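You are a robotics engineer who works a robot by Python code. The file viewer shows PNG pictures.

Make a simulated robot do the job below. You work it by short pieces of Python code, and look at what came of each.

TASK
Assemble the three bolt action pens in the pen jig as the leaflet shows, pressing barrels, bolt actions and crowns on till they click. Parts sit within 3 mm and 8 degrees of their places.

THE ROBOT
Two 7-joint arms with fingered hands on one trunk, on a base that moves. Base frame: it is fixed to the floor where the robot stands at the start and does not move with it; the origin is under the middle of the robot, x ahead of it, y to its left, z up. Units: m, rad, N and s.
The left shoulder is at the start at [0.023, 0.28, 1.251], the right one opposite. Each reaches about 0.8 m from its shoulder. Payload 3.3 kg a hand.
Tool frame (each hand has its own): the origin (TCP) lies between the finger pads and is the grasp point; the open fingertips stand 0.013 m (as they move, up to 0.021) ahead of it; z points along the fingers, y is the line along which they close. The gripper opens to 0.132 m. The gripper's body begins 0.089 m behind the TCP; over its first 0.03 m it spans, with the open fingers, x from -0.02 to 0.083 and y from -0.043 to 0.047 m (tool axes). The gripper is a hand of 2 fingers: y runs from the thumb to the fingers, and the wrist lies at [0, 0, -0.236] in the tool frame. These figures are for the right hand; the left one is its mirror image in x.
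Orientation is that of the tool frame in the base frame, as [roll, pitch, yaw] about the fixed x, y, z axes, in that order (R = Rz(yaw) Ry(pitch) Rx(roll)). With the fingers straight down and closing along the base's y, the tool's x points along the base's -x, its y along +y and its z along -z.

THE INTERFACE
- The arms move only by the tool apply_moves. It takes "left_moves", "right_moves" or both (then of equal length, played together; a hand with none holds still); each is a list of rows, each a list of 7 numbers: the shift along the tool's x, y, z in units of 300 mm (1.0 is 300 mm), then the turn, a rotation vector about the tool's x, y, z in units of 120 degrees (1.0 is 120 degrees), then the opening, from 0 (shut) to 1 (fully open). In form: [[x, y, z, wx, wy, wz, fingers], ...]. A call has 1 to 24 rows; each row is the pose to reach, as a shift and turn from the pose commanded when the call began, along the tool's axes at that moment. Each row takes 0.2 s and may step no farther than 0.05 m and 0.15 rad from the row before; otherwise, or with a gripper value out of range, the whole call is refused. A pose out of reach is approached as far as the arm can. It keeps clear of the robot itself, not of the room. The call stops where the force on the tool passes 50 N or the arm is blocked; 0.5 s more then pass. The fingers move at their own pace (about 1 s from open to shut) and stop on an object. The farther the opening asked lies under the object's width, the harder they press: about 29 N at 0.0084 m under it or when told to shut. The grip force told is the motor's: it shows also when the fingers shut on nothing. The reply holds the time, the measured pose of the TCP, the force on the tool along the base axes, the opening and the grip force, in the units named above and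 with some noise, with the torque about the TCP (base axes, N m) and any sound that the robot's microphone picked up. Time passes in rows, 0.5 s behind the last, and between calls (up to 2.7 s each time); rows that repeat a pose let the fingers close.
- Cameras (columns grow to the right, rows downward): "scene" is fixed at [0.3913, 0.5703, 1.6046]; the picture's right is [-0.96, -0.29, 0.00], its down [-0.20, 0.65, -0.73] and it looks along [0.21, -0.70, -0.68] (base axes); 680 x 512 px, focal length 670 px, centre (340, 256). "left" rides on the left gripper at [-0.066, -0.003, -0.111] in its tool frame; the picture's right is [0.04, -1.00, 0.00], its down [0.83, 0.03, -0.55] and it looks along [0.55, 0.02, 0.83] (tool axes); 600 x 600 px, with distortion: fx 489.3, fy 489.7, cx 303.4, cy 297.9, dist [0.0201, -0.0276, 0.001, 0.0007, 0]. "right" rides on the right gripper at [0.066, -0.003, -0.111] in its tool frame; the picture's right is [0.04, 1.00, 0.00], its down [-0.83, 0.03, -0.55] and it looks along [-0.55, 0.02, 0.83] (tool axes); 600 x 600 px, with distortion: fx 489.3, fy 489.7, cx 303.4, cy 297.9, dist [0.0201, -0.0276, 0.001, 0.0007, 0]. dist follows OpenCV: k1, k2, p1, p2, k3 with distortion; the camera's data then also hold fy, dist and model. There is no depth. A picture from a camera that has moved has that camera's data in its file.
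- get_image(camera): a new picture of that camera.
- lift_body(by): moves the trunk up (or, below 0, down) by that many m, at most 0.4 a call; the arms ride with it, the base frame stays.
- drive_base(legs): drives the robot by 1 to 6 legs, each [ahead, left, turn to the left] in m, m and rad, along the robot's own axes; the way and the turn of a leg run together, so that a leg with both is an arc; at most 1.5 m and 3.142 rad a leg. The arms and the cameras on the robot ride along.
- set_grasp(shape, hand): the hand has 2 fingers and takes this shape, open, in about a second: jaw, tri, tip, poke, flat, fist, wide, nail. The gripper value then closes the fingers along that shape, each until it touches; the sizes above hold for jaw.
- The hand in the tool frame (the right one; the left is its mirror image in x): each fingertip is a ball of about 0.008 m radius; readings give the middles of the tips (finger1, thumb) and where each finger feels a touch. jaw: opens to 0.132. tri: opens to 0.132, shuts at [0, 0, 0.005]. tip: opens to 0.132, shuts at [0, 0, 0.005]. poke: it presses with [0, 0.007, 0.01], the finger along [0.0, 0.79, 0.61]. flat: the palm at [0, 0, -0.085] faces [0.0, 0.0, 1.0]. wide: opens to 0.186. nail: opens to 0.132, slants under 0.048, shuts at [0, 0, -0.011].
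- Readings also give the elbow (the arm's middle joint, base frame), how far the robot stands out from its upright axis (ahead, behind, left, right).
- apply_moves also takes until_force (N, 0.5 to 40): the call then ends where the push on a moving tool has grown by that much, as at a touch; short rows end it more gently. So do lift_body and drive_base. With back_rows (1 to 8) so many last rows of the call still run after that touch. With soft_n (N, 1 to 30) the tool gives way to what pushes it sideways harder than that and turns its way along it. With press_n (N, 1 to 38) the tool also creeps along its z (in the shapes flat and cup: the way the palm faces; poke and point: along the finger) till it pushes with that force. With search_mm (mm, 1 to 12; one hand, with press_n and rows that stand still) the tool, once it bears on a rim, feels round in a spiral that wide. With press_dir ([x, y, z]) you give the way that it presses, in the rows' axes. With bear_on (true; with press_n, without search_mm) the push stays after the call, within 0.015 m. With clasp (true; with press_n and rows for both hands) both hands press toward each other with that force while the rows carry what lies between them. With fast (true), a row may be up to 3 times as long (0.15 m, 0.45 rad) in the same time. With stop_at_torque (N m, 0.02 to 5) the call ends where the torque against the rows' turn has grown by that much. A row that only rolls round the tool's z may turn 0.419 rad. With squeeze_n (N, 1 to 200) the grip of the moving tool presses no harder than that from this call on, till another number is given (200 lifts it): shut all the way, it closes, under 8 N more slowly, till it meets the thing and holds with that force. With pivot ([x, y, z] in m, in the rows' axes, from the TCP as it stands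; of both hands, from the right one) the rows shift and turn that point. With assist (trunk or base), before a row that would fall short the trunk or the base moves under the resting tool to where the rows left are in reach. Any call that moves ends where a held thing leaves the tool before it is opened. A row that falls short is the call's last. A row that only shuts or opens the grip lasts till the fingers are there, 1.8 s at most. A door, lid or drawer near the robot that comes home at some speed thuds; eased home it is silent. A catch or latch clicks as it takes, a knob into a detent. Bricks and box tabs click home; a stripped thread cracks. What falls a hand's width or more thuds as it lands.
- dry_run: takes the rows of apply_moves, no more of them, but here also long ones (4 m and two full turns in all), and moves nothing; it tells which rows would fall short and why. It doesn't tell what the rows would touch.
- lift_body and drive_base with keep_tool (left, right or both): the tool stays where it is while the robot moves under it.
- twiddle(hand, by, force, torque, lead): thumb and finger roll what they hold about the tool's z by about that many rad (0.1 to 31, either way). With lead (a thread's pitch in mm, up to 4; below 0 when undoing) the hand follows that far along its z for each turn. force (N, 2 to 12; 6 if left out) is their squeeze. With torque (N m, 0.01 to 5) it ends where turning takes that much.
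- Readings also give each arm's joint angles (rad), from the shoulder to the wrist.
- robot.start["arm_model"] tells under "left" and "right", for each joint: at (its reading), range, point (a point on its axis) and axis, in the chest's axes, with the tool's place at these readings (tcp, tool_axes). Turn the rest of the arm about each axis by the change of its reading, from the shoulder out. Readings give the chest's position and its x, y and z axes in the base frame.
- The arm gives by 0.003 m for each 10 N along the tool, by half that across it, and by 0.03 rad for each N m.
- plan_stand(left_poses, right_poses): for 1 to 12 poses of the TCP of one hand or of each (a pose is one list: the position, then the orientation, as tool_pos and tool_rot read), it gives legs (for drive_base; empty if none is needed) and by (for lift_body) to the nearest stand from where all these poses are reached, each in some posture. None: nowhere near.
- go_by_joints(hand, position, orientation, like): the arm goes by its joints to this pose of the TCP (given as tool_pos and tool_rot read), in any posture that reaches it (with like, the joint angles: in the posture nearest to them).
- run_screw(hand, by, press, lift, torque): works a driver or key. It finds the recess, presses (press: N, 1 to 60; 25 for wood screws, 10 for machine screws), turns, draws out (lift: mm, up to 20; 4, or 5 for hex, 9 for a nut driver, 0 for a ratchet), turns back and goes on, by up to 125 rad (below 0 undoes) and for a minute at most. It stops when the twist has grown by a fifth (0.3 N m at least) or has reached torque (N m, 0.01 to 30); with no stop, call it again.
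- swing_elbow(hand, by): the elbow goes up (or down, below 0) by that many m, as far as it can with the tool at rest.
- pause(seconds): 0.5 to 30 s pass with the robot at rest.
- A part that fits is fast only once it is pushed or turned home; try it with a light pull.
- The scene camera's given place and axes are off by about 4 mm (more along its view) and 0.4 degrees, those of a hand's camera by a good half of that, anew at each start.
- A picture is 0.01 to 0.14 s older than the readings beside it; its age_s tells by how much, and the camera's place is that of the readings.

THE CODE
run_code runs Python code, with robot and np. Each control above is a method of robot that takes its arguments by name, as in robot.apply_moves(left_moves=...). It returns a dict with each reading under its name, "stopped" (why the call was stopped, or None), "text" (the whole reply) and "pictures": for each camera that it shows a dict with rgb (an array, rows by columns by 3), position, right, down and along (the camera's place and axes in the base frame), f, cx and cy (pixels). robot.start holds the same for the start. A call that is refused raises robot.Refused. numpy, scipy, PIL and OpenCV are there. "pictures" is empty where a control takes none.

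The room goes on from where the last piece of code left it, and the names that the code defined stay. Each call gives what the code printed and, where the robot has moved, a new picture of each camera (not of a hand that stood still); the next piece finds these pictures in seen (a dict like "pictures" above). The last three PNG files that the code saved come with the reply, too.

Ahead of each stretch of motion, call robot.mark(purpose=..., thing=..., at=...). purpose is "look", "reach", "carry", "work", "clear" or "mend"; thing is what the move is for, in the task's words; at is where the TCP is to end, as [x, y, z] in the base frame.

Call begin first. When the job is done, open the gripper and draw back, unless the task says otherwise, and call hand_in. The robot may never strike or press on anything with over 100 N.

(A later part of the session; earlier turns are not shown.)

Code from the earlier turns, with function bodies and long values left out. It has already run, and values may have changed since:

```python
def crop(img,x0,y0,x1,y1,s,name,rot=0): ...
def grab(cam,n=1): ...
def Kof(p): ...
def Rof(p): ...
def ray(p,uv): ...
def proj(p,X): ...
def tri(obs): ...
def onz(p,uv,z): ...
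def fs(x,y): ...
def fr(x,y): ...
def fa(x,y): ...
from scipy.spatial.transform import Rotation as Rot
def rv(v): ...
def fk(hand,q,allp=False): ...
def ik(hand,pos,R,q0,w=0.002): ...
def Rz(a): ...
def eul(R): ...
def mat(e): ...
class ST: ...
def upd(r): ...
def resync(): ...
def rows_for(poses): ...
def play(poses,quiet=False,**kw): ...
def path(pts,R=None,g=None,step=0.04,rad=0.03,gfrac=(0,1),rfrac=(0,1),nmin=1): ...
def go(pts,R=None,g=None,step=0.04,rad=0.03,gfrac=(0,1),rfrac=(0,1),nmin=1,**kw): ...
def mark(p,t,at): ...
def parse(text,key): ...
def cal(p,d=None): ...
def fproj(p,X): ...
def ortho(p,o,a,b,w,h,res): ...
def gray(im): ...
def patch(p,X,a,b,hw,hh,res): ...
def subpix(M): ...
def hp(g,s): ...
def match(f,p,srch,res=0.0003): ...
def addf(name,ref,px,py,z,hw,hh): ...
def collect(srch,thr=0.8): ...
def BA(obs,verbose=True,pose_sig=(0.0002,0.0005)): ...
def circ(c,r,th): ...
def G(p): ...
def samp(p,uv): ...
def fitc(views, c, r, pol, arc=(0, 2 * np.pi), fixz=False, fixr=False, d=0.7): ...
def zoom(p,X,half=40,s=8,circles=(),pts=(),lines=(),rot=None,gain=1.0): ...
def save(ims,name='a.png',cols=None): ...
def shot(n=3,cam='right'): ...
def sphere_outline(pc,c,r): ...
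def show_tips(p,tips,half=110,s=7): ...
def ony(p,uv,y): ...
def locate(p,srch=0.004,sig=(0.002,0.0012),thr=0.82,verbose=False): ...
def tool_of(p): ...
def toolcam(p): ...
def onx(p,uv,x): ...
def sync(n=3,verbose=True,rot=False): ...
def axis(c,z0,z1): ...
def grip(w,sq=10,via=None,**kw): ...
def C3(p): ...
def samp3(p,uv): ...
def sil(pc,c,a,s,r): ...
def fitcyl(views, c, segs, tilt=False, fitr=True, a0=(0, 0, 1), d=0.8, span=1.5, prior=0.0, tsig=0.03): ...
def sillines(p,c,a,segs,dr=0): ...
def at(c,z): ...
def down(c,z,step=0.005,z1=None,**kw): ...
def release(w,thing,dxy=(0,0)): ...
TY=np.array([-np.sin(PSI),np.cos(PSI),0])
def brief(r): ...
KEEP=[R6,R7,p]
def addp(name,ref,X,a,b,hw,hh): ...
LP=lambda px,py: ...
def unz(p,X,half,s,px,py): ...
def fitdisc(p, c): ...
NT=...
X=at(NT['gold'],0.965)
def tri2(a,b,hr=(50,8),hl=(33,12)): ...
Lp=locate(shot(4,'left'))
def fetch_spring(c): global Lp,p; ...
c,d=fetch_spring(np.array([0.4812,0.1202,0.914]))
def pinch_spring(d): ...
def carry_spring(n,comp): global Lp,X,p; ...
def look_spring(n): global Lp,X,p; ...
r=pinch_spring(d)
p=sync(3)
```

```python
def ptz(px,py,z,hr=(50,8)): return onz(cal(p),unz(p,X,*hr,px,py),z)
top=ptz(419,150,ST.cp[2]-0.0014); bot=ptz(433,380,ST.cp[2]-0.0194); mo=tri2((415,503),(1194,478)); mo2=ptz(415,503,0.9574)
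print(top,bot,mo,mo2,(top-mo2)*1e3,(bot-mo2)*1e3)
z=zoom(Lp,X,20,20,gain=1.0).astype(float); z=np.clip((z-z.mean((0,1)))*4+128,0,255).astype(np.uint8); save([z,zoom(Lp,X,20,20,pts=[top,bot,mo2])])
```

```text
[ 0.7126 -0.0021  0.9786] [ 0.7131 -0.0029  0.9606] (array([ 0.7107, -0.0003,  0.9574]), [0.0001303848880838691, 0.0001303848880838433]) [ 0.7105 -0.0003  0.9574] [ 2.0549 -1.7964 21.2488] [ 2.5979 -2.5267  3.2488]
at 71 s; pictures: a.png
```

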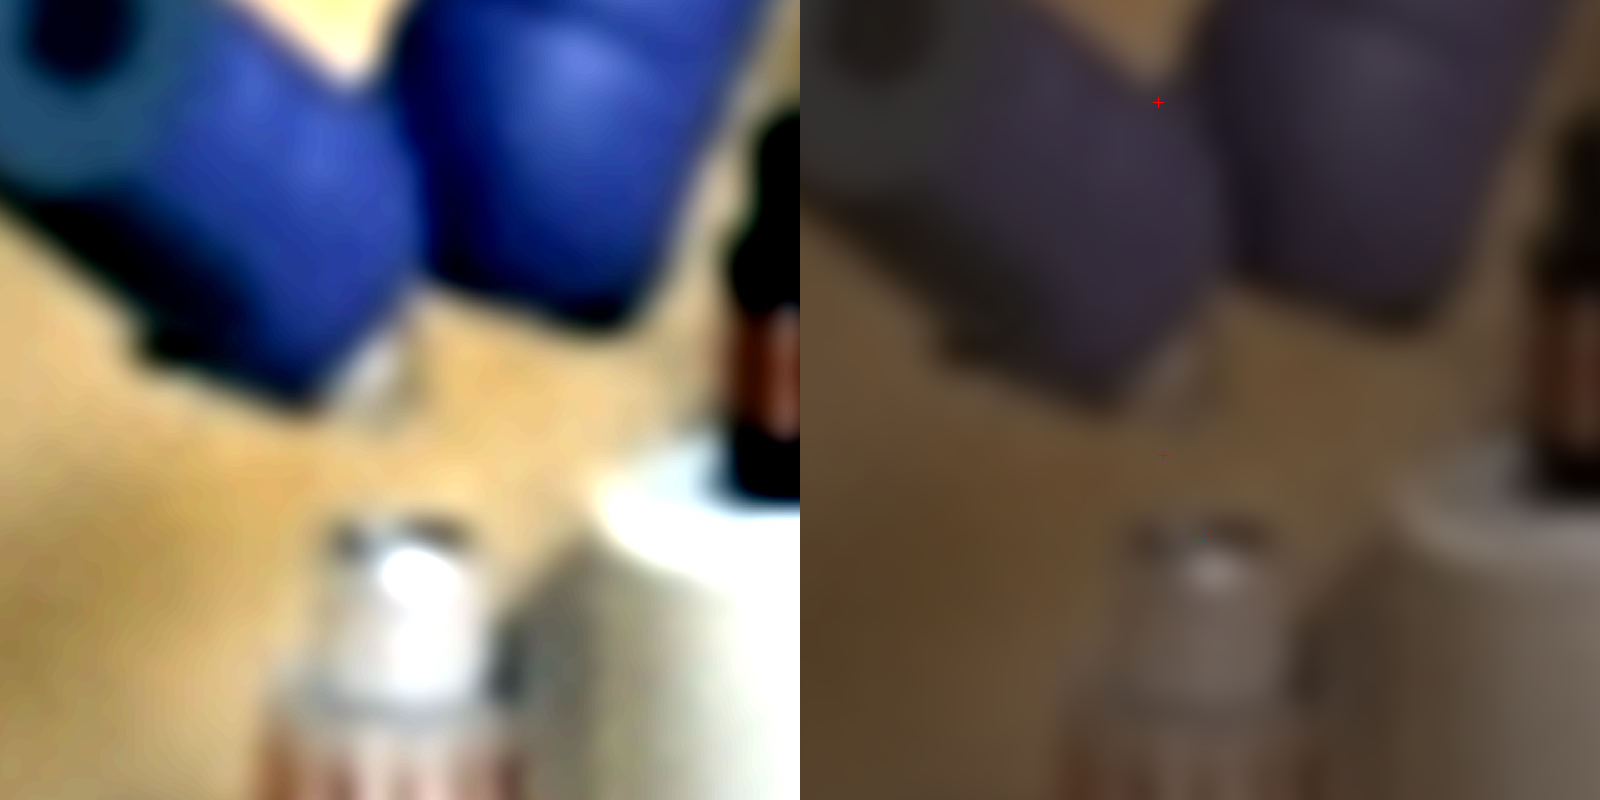

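```python
bot=tri([(cal(p),unz(p,X,50,8,433,380)),(cal(Lp),unz(Lp,X,20,20,378,420))]); print(bot)
NT['silver']=np.array([0.7107,-0.0003,0.9574])
dlt=NT['silver']-bot[0]; print(dlt*1e3)
go([ST.cp+[dlt[0],dlt[1],dlt[2]+0.0025]],nmin=2)
def enh(q,X,h,s,k=4,**kw):
    z=zoom(q,X,h,s).astype(float); z=np.clip((z-z.mean((0,1)))*k+128,0,255).astype(np.uint8)
    o=zoom(q,X,h,s,**kw); m=(o!=zoom(q,X,h,s)).any(-1); z[m]=(255,0,0); return z
def look_spring(n):
    global p,Lp,X
    p=sync(4); Lp=locate(shot(6,'left'))
    X=at(NT[n],0.965)
    save([zoom(p,X,50,8,pts=[ST.cp-[0,0,.004]],lines=axis(NT[n],0.9572,0.98),gain=1.4),enh(Lp,X,20,20,3,lines=axis(NT[n],0.9572,0.98))])
look_spring('silver')
```

```text
(array([ 0.7122, -0.0023,  0.9627]), [2.9249416806688536e-05, 2.9249416806510727e-05])
[-1.4883  1.9842 -5.2651]
t 71.9 pos [ 0.7083 -0.0019  0.9763] F [-0.1, 0.9, 1.3] T [0.02, 0.01, 0.01] w 0.0003 gf 4.6 stop None fingertips: [[0.0003, 0.0085, 0.0048], [-0.0003, -0.0082, 0.0039]] | touch: [[0.0006, 0.0028, 0.0048], [-0.0005, -0.0017, 0.0049]]
loc right ['SILV', 'SKIT', 'BLACK', 'BKIT', 's1', 'JIG'] dp [0.31 1.21 0.9 ] dr [-0.   0.2 -1.5] rms 0.13
 true tcp [ 0.708  -0.0012  0.9773] vs cmd mm [-0.77 -1.5  -0.  ] rot err [ 2.  -0.2 -0.1]
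at 72 s; pictures: scene, a.png
```

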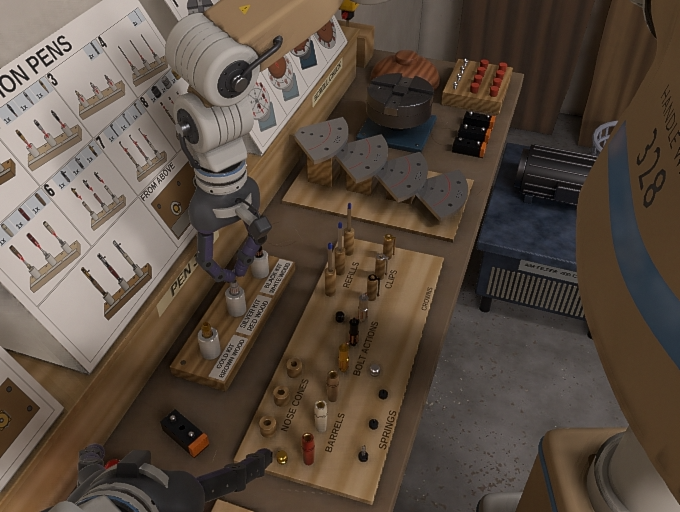

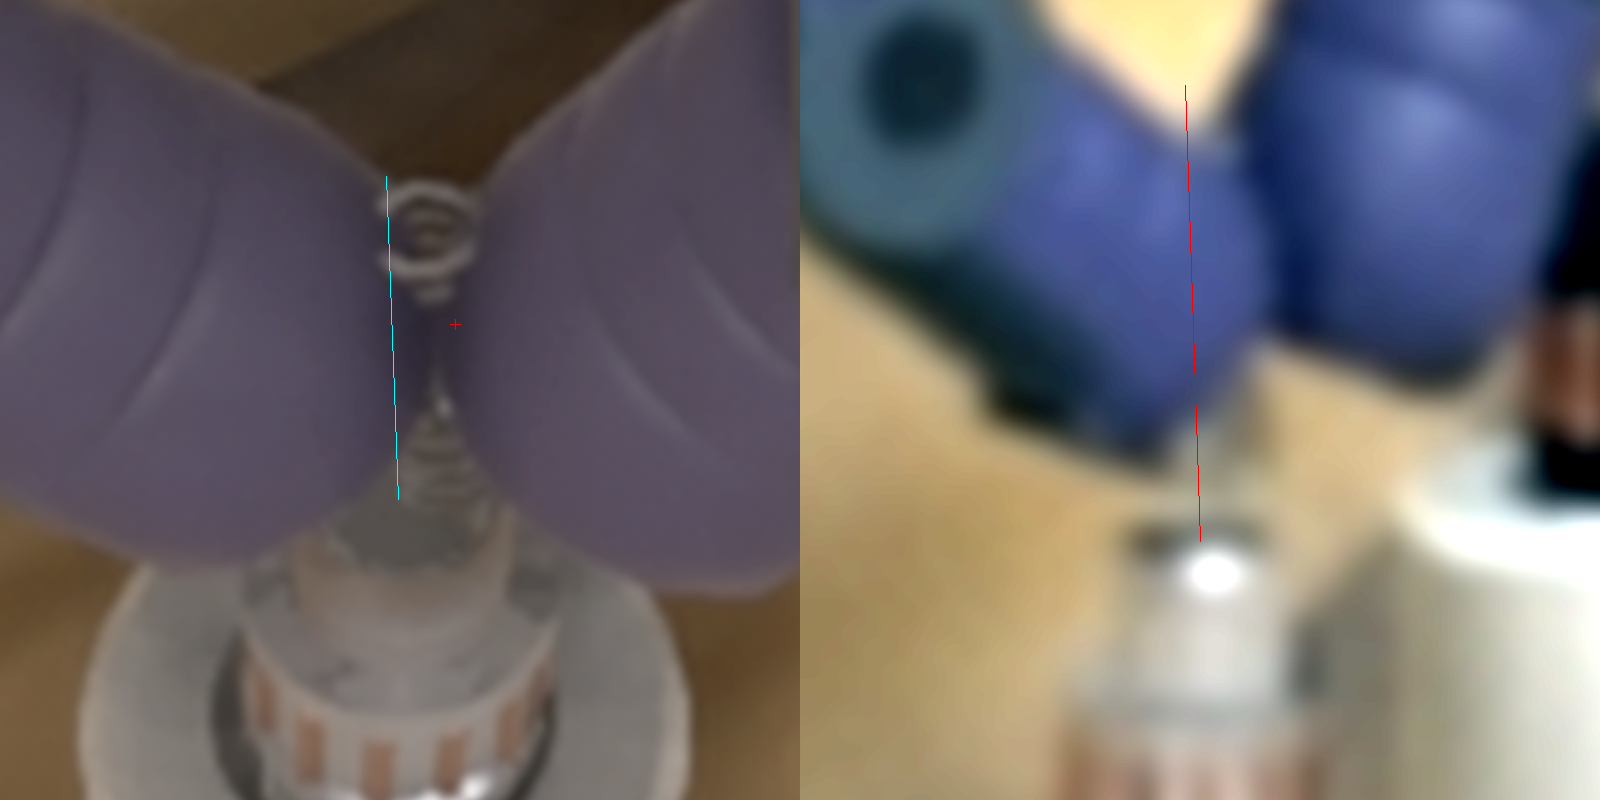

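```python
spr_off=bot[0]-np.array([0.7103,-0.0017,0.98])
dlt=NT['silver']-(ST.cp+spr_off); print(dlt*1e3, ST.r['right_joint angles'])
go([ST.cp+[dlt[0],dlt[1],-0.0008]],nmin=1)
look_spring('silver'); print((NT['silver']-(ST.cp+spr_off))*1e3, ST.r['right_joint angles'])
```

```text
[ 0.8064  1.5321 -2.5472] [1.515, 0.424, -2.054, 1.107, -1.08, 0.166, 1.648]
t 72.4 pos [ 0.7095 -0.0012  0.9751] F [-0.8, -0.2, -0.5] T [0.0, 0.01, -0.01] w 0.0003 gf 3.6 stop None fingertips: [[0.0003, 0.0085, 0.0048], [-0.0003, -0.0082, 0.0039]] | touch: [[0.0003, 0.0026, 0.0046], [-0.0003, -0.002, 0.0052]]
loc right ['SILV', 'SKIT', 'BLACK', 'BKIT', 's1', 'JIG'] dp [-0.36  3.04 -0.05] dr [ 0.2  0.7 -0.1] rms 0.09
 true tcp [ 0.7098 -0.0002  0.9765] vs cmd mm [ 0.97 -0.46  0.02] rot err [ 1.1  1.  -0.9]
[-0.9673  0.4563 -1.7691] [1.513, 0.415, -2.058, 1.087, -1.079, 0.175, 1.641]
at 72 s; pictures: scene, a.png
```

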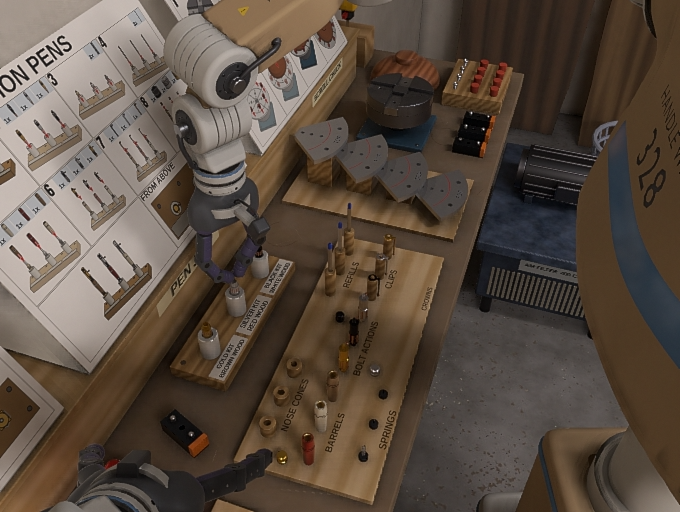

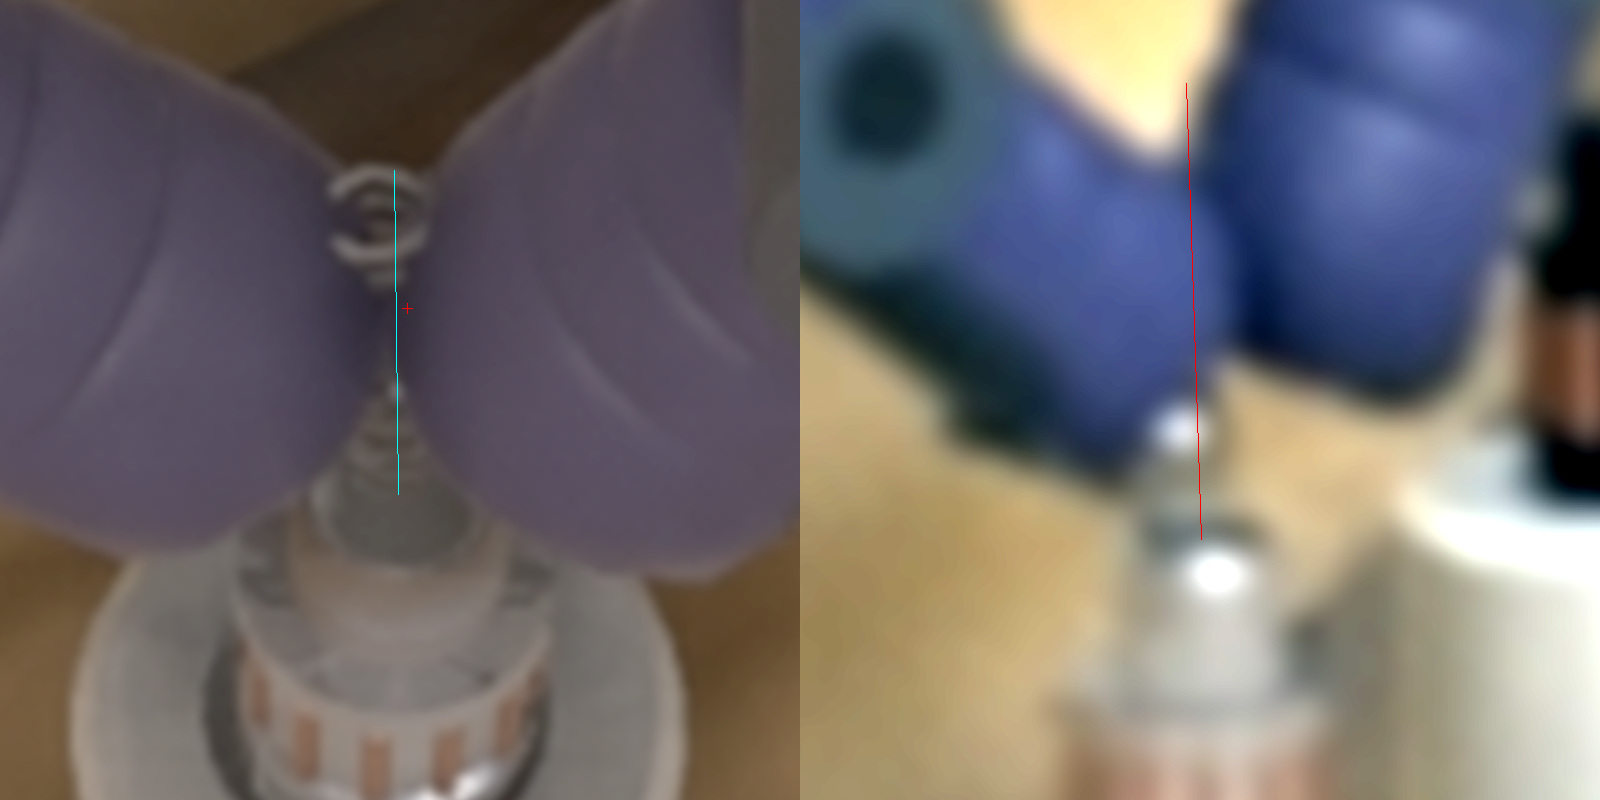

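```python
c1=at(ST.cp+[-0.0004,0.0002,0],0.9695); c0=ST.cp.copy()
r=play([(c0+(c1-c0)*t,ST.cR,0) for t in (0.25,0.5,0.75,1)])
look_spring('silver'); print((NT['silver']-(ST.cp+spr_off))*1e3)
```

```text
t 73.5 pos [ 0.7076 -0.0001  0.9681] F [0.5, -0.1, 1.1] T [0.04, -0.03, 0.01] w 0.0003 gf 4.4 stop None fingertips: [[0.0003, 0.0085, 0.0048], [-0.0003, -0.0082, 0.0039]] | touch: [[-0.0007, 0.0022, 0.0041], [-0.0001, -0.0022, 0.0052]]
loc right ['SILV', 'SKIT', 'BLACK', 'BKIT', 's1', 'JIG'] dp [ 0.25  1.31 -1.32] dr [ 0.1 -0.1  0.5] rms 0.12
 true tcp [0.7082 0.0006 0.9681] vs cmd mm [-1.18  0.53 -1.43] rot err [ 1.4  0.1 -0.3]
[ 0.613  -0.2748  6.6649]
at 74 s; pictures: scene, right, a.png
```

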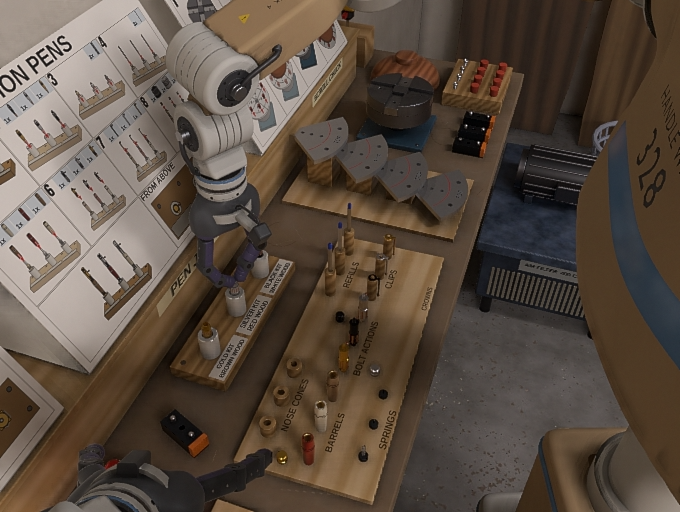

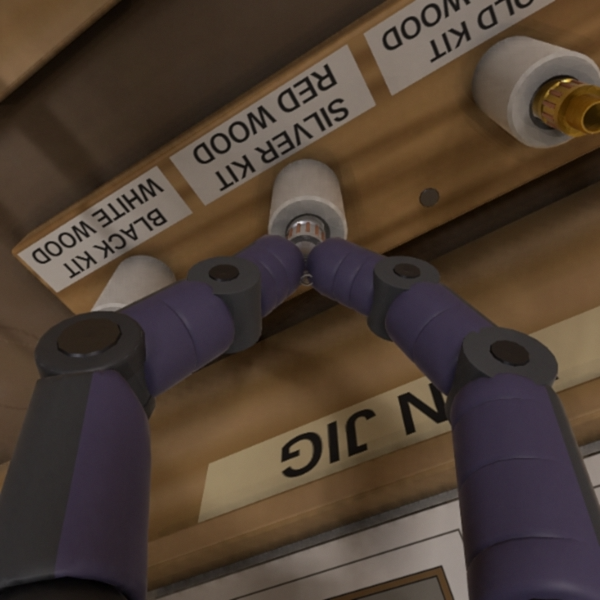

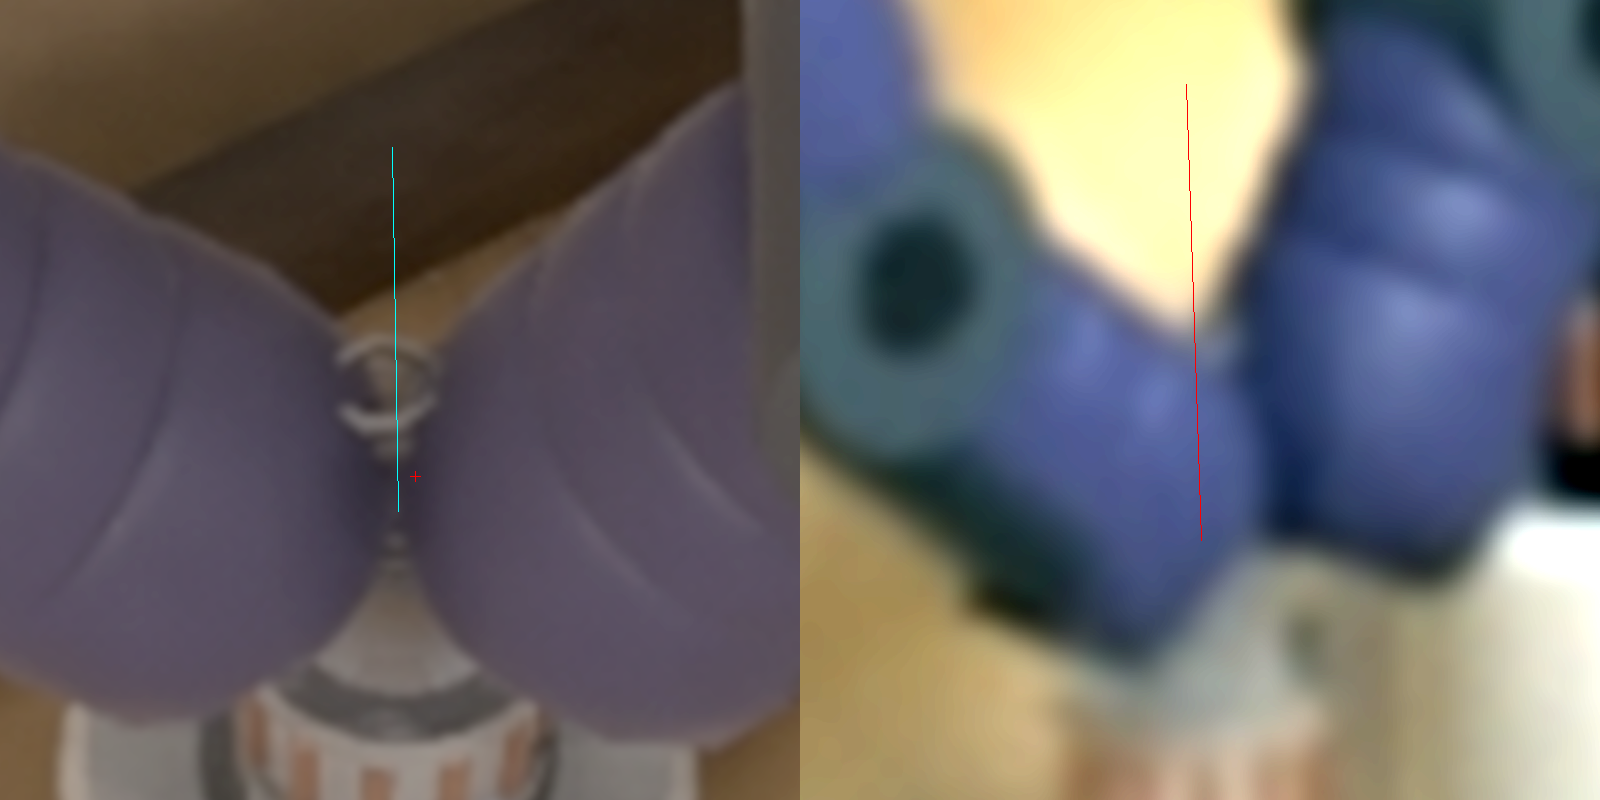

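```python
release(0.013,'spring')
p=sync(4); KEEP.append(p)
save([zoom(p,X,60,6,gain=1.5)],'b.png')
c,d=fetch_spring(np.array([0.4819,0.166,0.914]))
```

```text
t 74.7 pos [ 0.7077 -0.      0.9683] F [-0.1, -0.3, -0.3] T [0.0, -0.01, -0.01] w 0.0129 gf 0.1 stop None mean force: [-0.03, 0.05, 0.06] | fingertips: [[-0.0004, 0.0146, 0.0048], [0.0, -0.0146, 0.0041]]
loc right ['SILV', 'SKIT', 'BLACK', 'BKIT', 's1', 'JIG'] dp [ 0.31  1.34 -1.3 ] dr [ 0.1 -0.2  0.4] rms 0.11
 true tcp [0.7083 0.0006 0.9682] vs cmd mm [0.1  0.06 0.14] rot err [ 1.6 -0.2 -0.2]
t 78.1 pos [0.4807 0.1658 0.9326] F [-0.4, -0.5, 0.0] T [-0.03, -0.01, 0.0] w 0.0129 gf 0.0 stop None fingertips: [[-0.0004, 0.0146, 0.0048], [0.0, -0.0146, 0.0041]]
loc right ['ELS', 'RINGS', 'GOLD', 'GKIT'] dp [-1.    1.63 -0.21] dr [ 0.3  0.4 -0.7] rms 0.08
 true tcp [0.4819 0.1672 0.9332] vs cmd mm [-1.05  0.33  0.19] rot err [ 0.6  0.5 -0.7]
(array([0.4819, 0.166 , 0.8908]), np.float64(0.005918276057362577), np.float64(5.629029750823975))
t 79.4 pos [0.4819 0.1628 0.9173] F [-0.2, -0.1, -0.4] T [0.02, 0.0, 0.04] w 0.0129 gf 0.0 stop None fingertips: [[-0.0004, 0.0146, 0.0048], [0.0, -0.0146, 0.0041]]
loc right ['ELS', 'RINGS'] dp [-0.09  1.95  0.94] dr [ 0.1  0.1 -0.3] rms 0.09
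 true tcp [0.4828 0.1646 0.9173] vs cmd mm [ 1.45 -0.61  1.58] rot err [-0.5  0.7 -1.8]
(array([0.482 , 0.166 , 0.8908]), np.float64(0.0059055251023781286), np.float64(5.524703502655029)) in tool [1.4856 0.5864 6.2759]
at 79 s; pictures: scene, right, b.png, a.png
```

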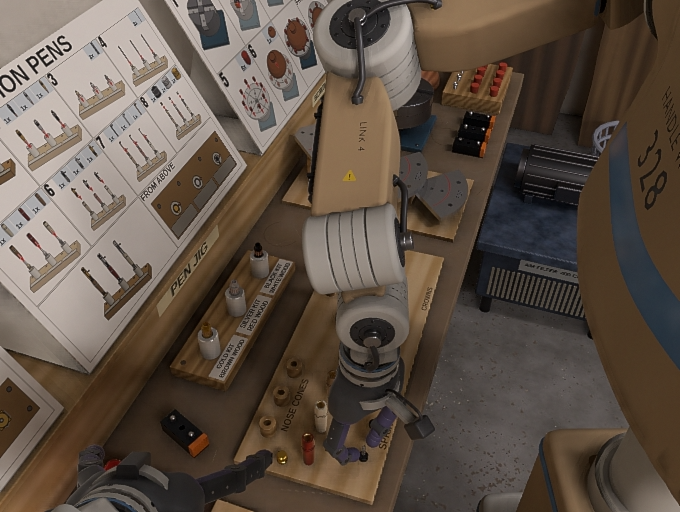

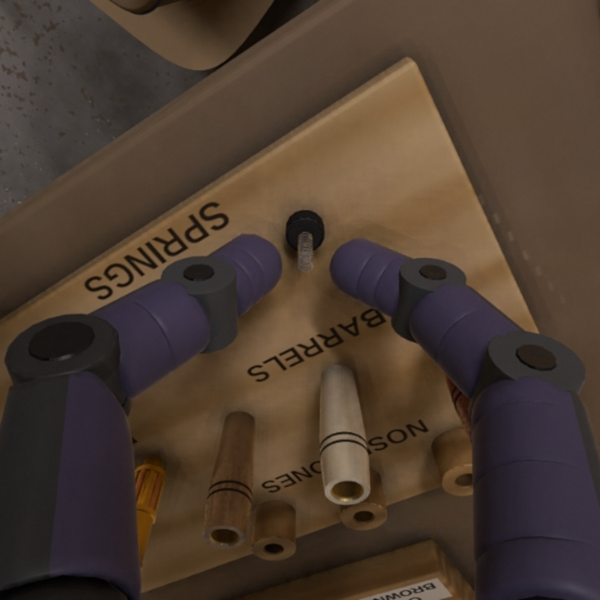

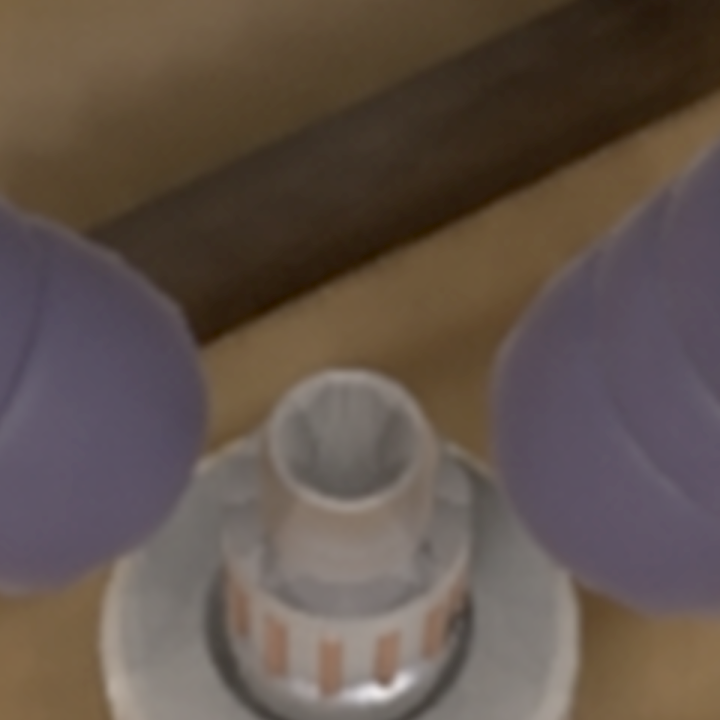

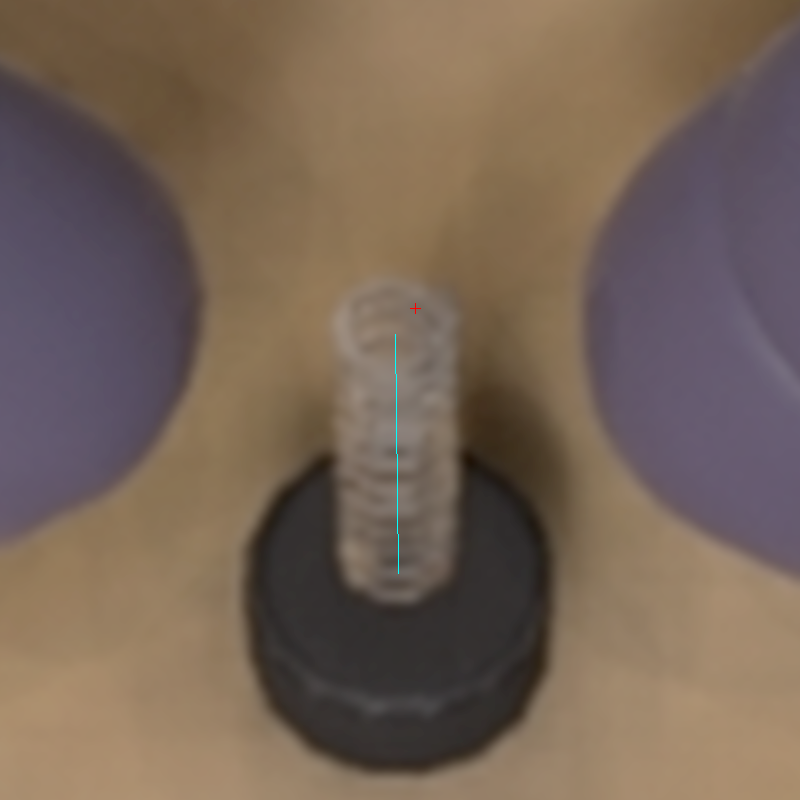

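```python
def sync(n=3,verbose=True,gain=0.7):
    p=locate(shot(n),verbose=False); t,R=tool_of(p)
    if verbose: print(' true tcp',t,'vs cmd mm',((t-ST.cp)*1e3).round(2),'rot err',(Rot.from_matrix(R@ST.cR.T).as_rotvec()*1e3).round(1),'nf',p['nf'])
    ST.tp=t.copy(); ST.cp=ST.cp+gain*(t-ST.cp); ST.P=p; return p
ST.cp=ST.cp-0.6*np.array([0.00073,-0.0003,0.00079])
go([at(c-0.0007*TY,0.9155)],nmin=1)
p=sync(4,gain=0.4)
o=fitdisc(p,c); c=at(o[0],0.914); d=ST.cR.T@(at(o[0],0.911)-ST.tp)*1e3; print(o,'in tool',d)
if abs(d[0])<0.8 and abs(d[1]-0.7)<1.0:
    r=play([(ST.cp,ST.cR,0.009/0.132),(ST.cp,ST.cR,0.0)],squeeze_n=4)
    p=sync(3,gain=0)
save([zoom(p,at(c,0.91),50,8,pts=[ST.tp-[0,0,.004]],lines=axis(c,0.896,0.914),gain=1.4)],'b.png')
```

```text
t 79.8 pos [0.4818 0.1653 0.9165] F [-0.3, -0.8, 0.1] T [0.0, 0.0, 0.03] w 0.0129 gf 0.1 stop None fingertips: [[-0.0004, 0.0146, 0.0048], [0.0, -0.0146, 0.0041]]
 true tcp [0.4822 0.1657 0.9165] vs cmd mm [0.56 0.32 1.03] rot err [-1.  -0.8 -1.8] nf 1
(array([0.482 , 0.1659, 0.8908]), np.float64(0.005869434135659777), np.float64(5.451600074768066)) in tool [0.233  0.0425 5.5302]
t 81.3 pos [0.4819 0.1651 0.9162] F [0.3, 0.2, 0.4] T [0.03, -0.04, 0.0] w 0.0014 gf 4.1 stop None mean force: [0.16, 0.0, 0.02] | fingertips: [[-0.0001, 0.008, 0.0057], [0.0, -0.0085, 0.005]] | touch: [[0.0002, 0.0025, 0.0056], [-0.0004, -0.0016, 0.0043]]
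 true tcp [0.4821 0.1652 0.9159] vs cmd mm [ 0.32 -0.34 -0.02] rot err [-0.9 -0.7 -1.7] nf 1
at 81 s; pictures: scene, right, b.png
```

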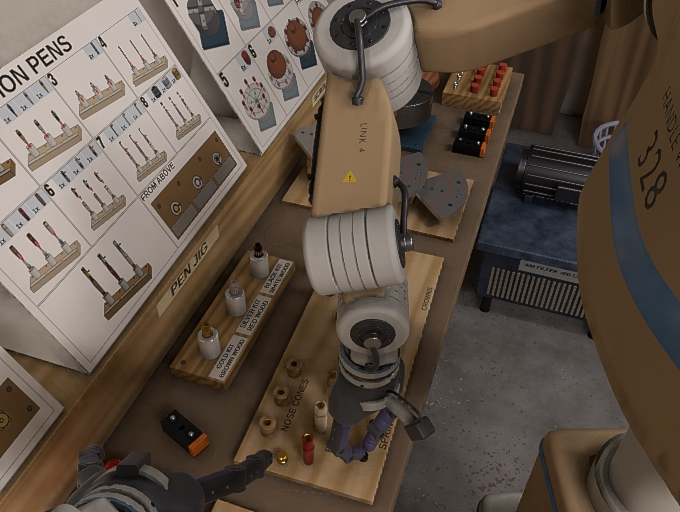

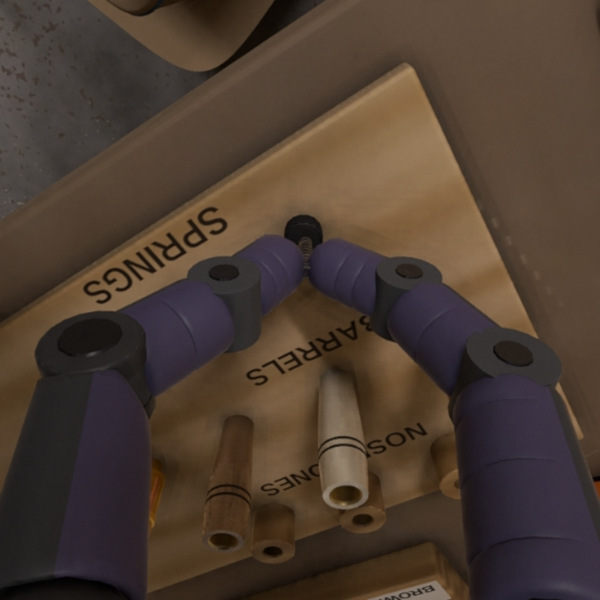

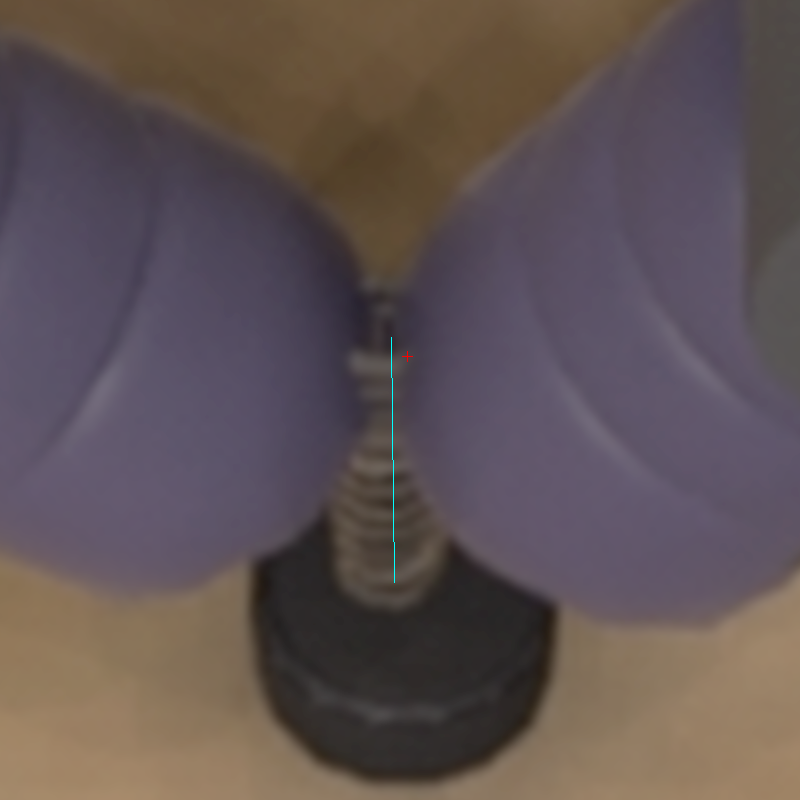

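```python
def look_spring(n,gain=0.7):
    global p,Lp,X
    p=sync(4,gain=gain); Lp=locate(shot(6,'left'))
    X=at(NT[n],0.965)
    save([zoom(p,X,50,8,pts=[ST.tp-[0,0,.004]],lines=axis(NT[n],0.9572,0.98),gain=1.7),enh(Lp,X,20,20,3,lines=axis(NT[n],0.9572,0.98))])
c=NT['black']-0.0008*TY+[-0.0015,-0.001,0]
mark('carry','spring',at(c,0.969))
go([at(ST.cp,1.0),(0.64,0.0,1.012),at(c,1.005),at(c,0.981)],rad=0.035,nmin=12)
look_spring('black')
```

```text
t 85.2 pos [ 0.7056 -0.0819  0.9795] F [-0.3, 0.6, 0.4] T [0.01, -0.01, -0.02] w 0.0007 gf 4.1 stop None fingertips: [[-0.0001, 0.008, 0.0057], [0.0002, -0.0093, 0.0044]] | touch: [[-0.0001, 0.002, 0.0045], [0.0006, -0.0019, 0.0047]]
 true tcp [ 0.7048 -0.0802  0.9804] vs cmd mm [-1.75  1.23 -0.64] rot err [ 2.3  1.7 -0.1] nf 3
at 85 s; pictures: scene, right, a.png
```

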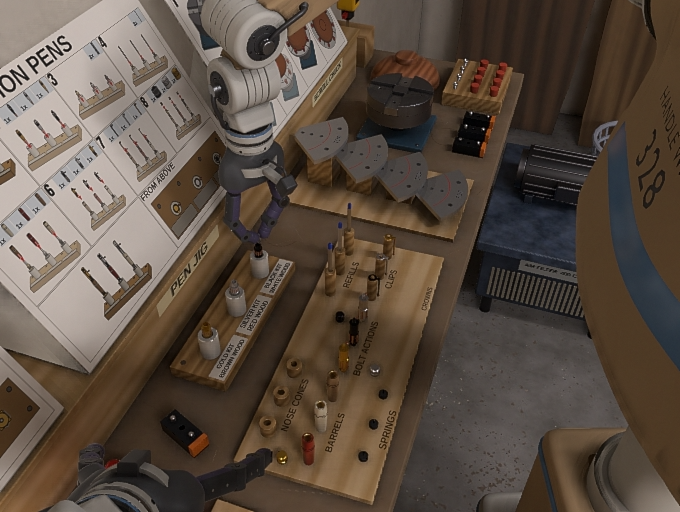

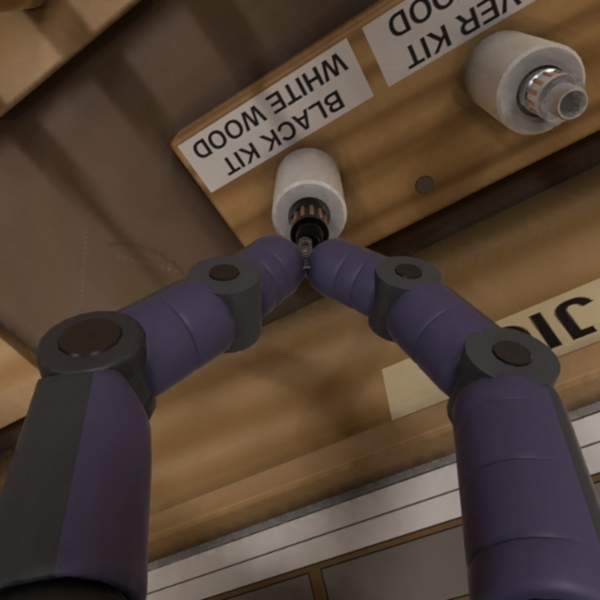

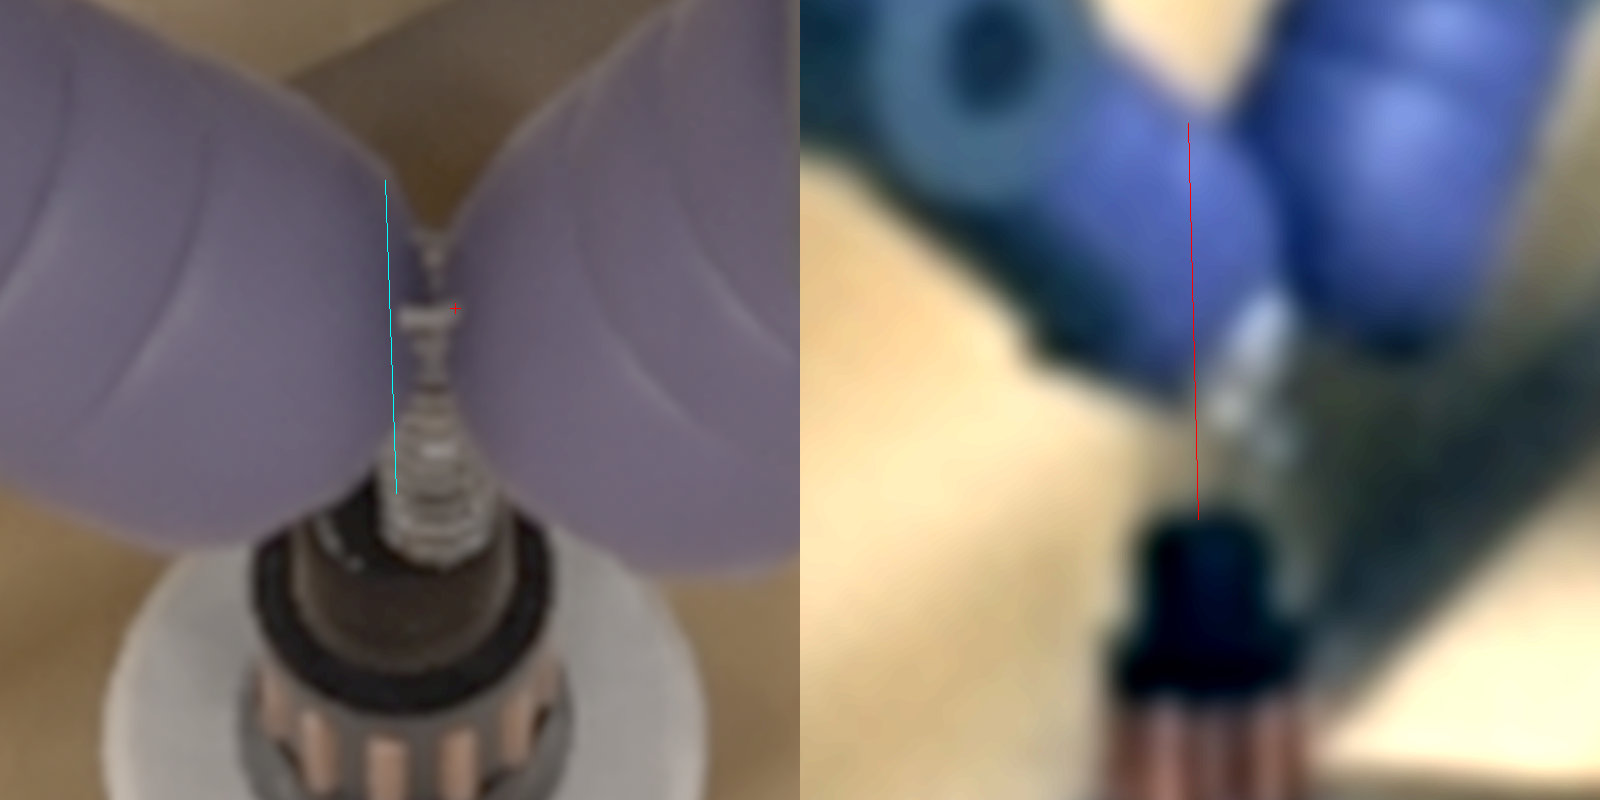

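```python
bot=tri2((437,523),(1255,462),hl=(20,20)); mo=ptz(402,497,0.9574); print(bot,mo,tri2((402,497),(1205,523),hl=(20,20)))
NT['black']=np.array([0.7083,-0.0799,0.9574])
spr_off=bot[0]-ST.tp; print(spr_off*1e3)
go([NT['black']-spr_off+[0,0,0.002]],nmin=2)
look_spring('black',0.45); print((NT['black']-(ST.tp+spr_off))*1e3)
```

```text
(array([ 0.705 , -0.0795,  0.9607]), [5.344461734994803e-06, 5.3444617348224145e-06]) [ 0.7081 -0.0798  0.9574] (array([ 0.7082, -0.0799,  0.957 ]), [0.00010582501775923978, 0.00010582501775934225])
[  0.226    0.7615 -19.6319]
t 86.0 pos [ 0.708  -0.0824  0.9772] F [-1.0, 0.8, -0.7] T [0.02, 0.02, -0.03] w 0.0008 gf 4.4 stop None fingertips: [[-0.0001, 0.008, 0.0057], [0.0002, -0.0093, 0.0044]] | touch: [[0.0004, 0.0018, 0.0045], [-0.0003, -0.0024, 0.0053]]
 true tcp [ 0.7091 -0.0817  0.9786] vs cmd mm [ 1.03 -1.06 -0.45] rot err [ 5.6  4.1 -0.3] nf 3
[-1.0265  1.0586 -1.555 ]
at 86 s; pictures: scene, right, a.png
```

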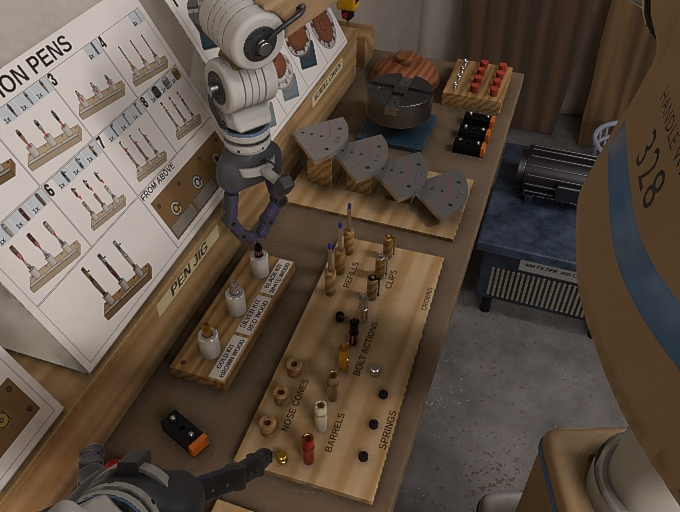

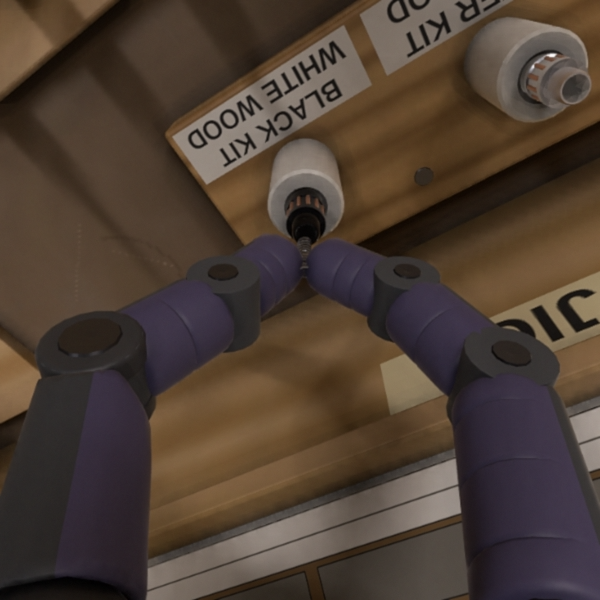

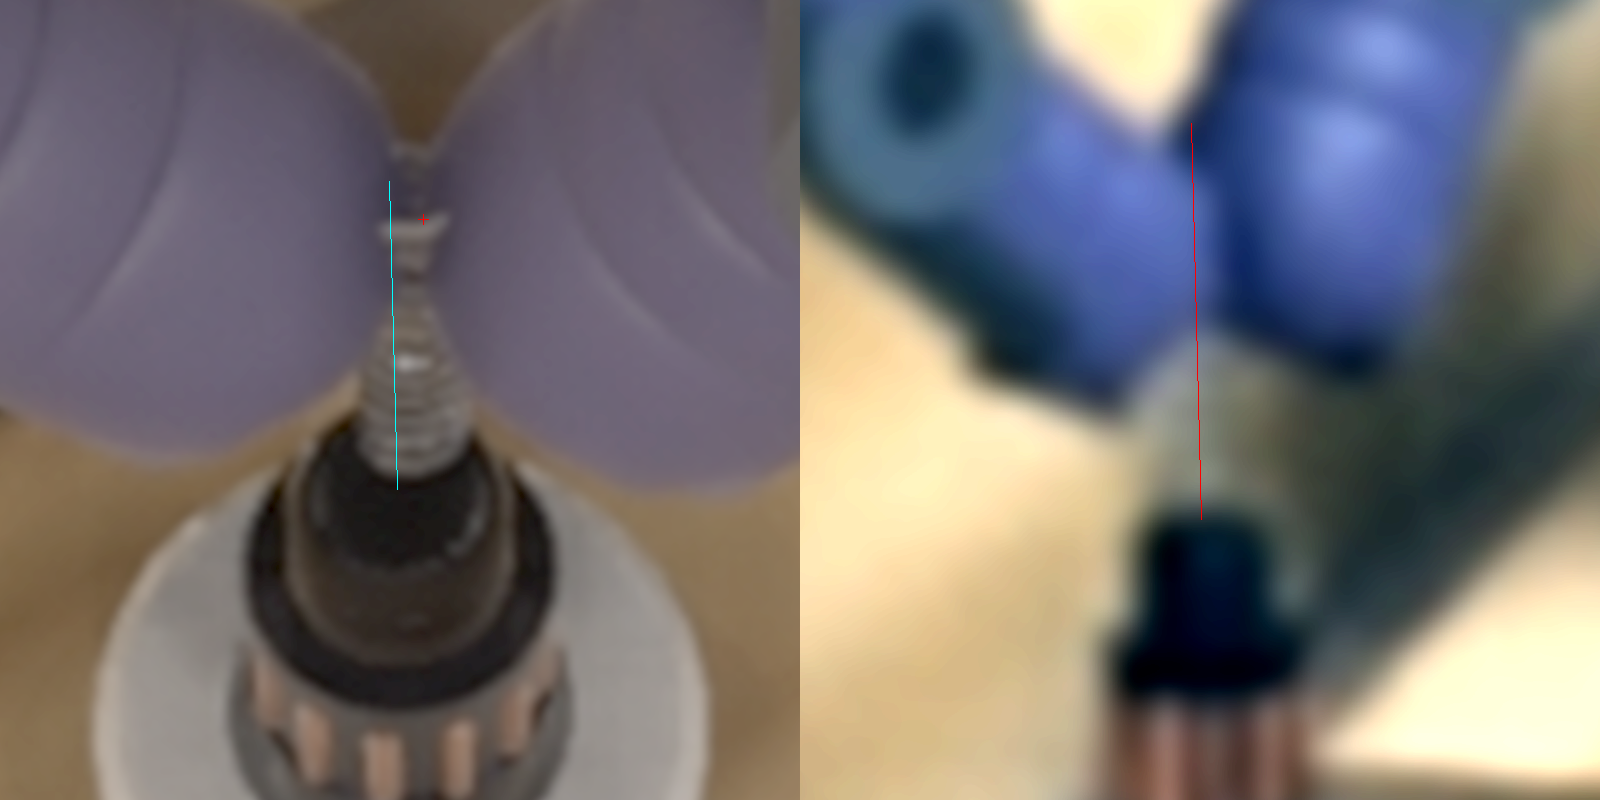

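```python
c1=NT['black']-spr_off; c1[:2]+=[0.0001,0]; c0=ST.cp.copy()
r=play([(at(c1,z),ST.cR,0) for z in (0.9782,0.9765,0.974,0.9715,0.9698)])
look_spring('black',0.45); print((NT['black']-(ST.tp+spr_off))*1e3)
```

```text
t 87.2 pos [ 0.7083 -0.0825  0.9692] F [-0.1, -0.6, -0.6] T [-0.02, 0.0, -0.01] w 0.0008 gf 4.0 stop None fingertips: [[-0.0001, 0.008, 0.0057], [0.0002, -0.0093, 0.0044]] | touch: [[-0.0004, 0.0016, 0.0047], [0.0003, -0.002, 0.0042]]
 true tcp [ 0.7087 -0.0809  0.9698] vs cmd mm [ 0.52 -0.28  0.  ] rot err [2.7 2.6 0.3] nf 3
[-0.6159  0.2821  7.2299]
at 87 s; pictures: scene, right, a.png
```

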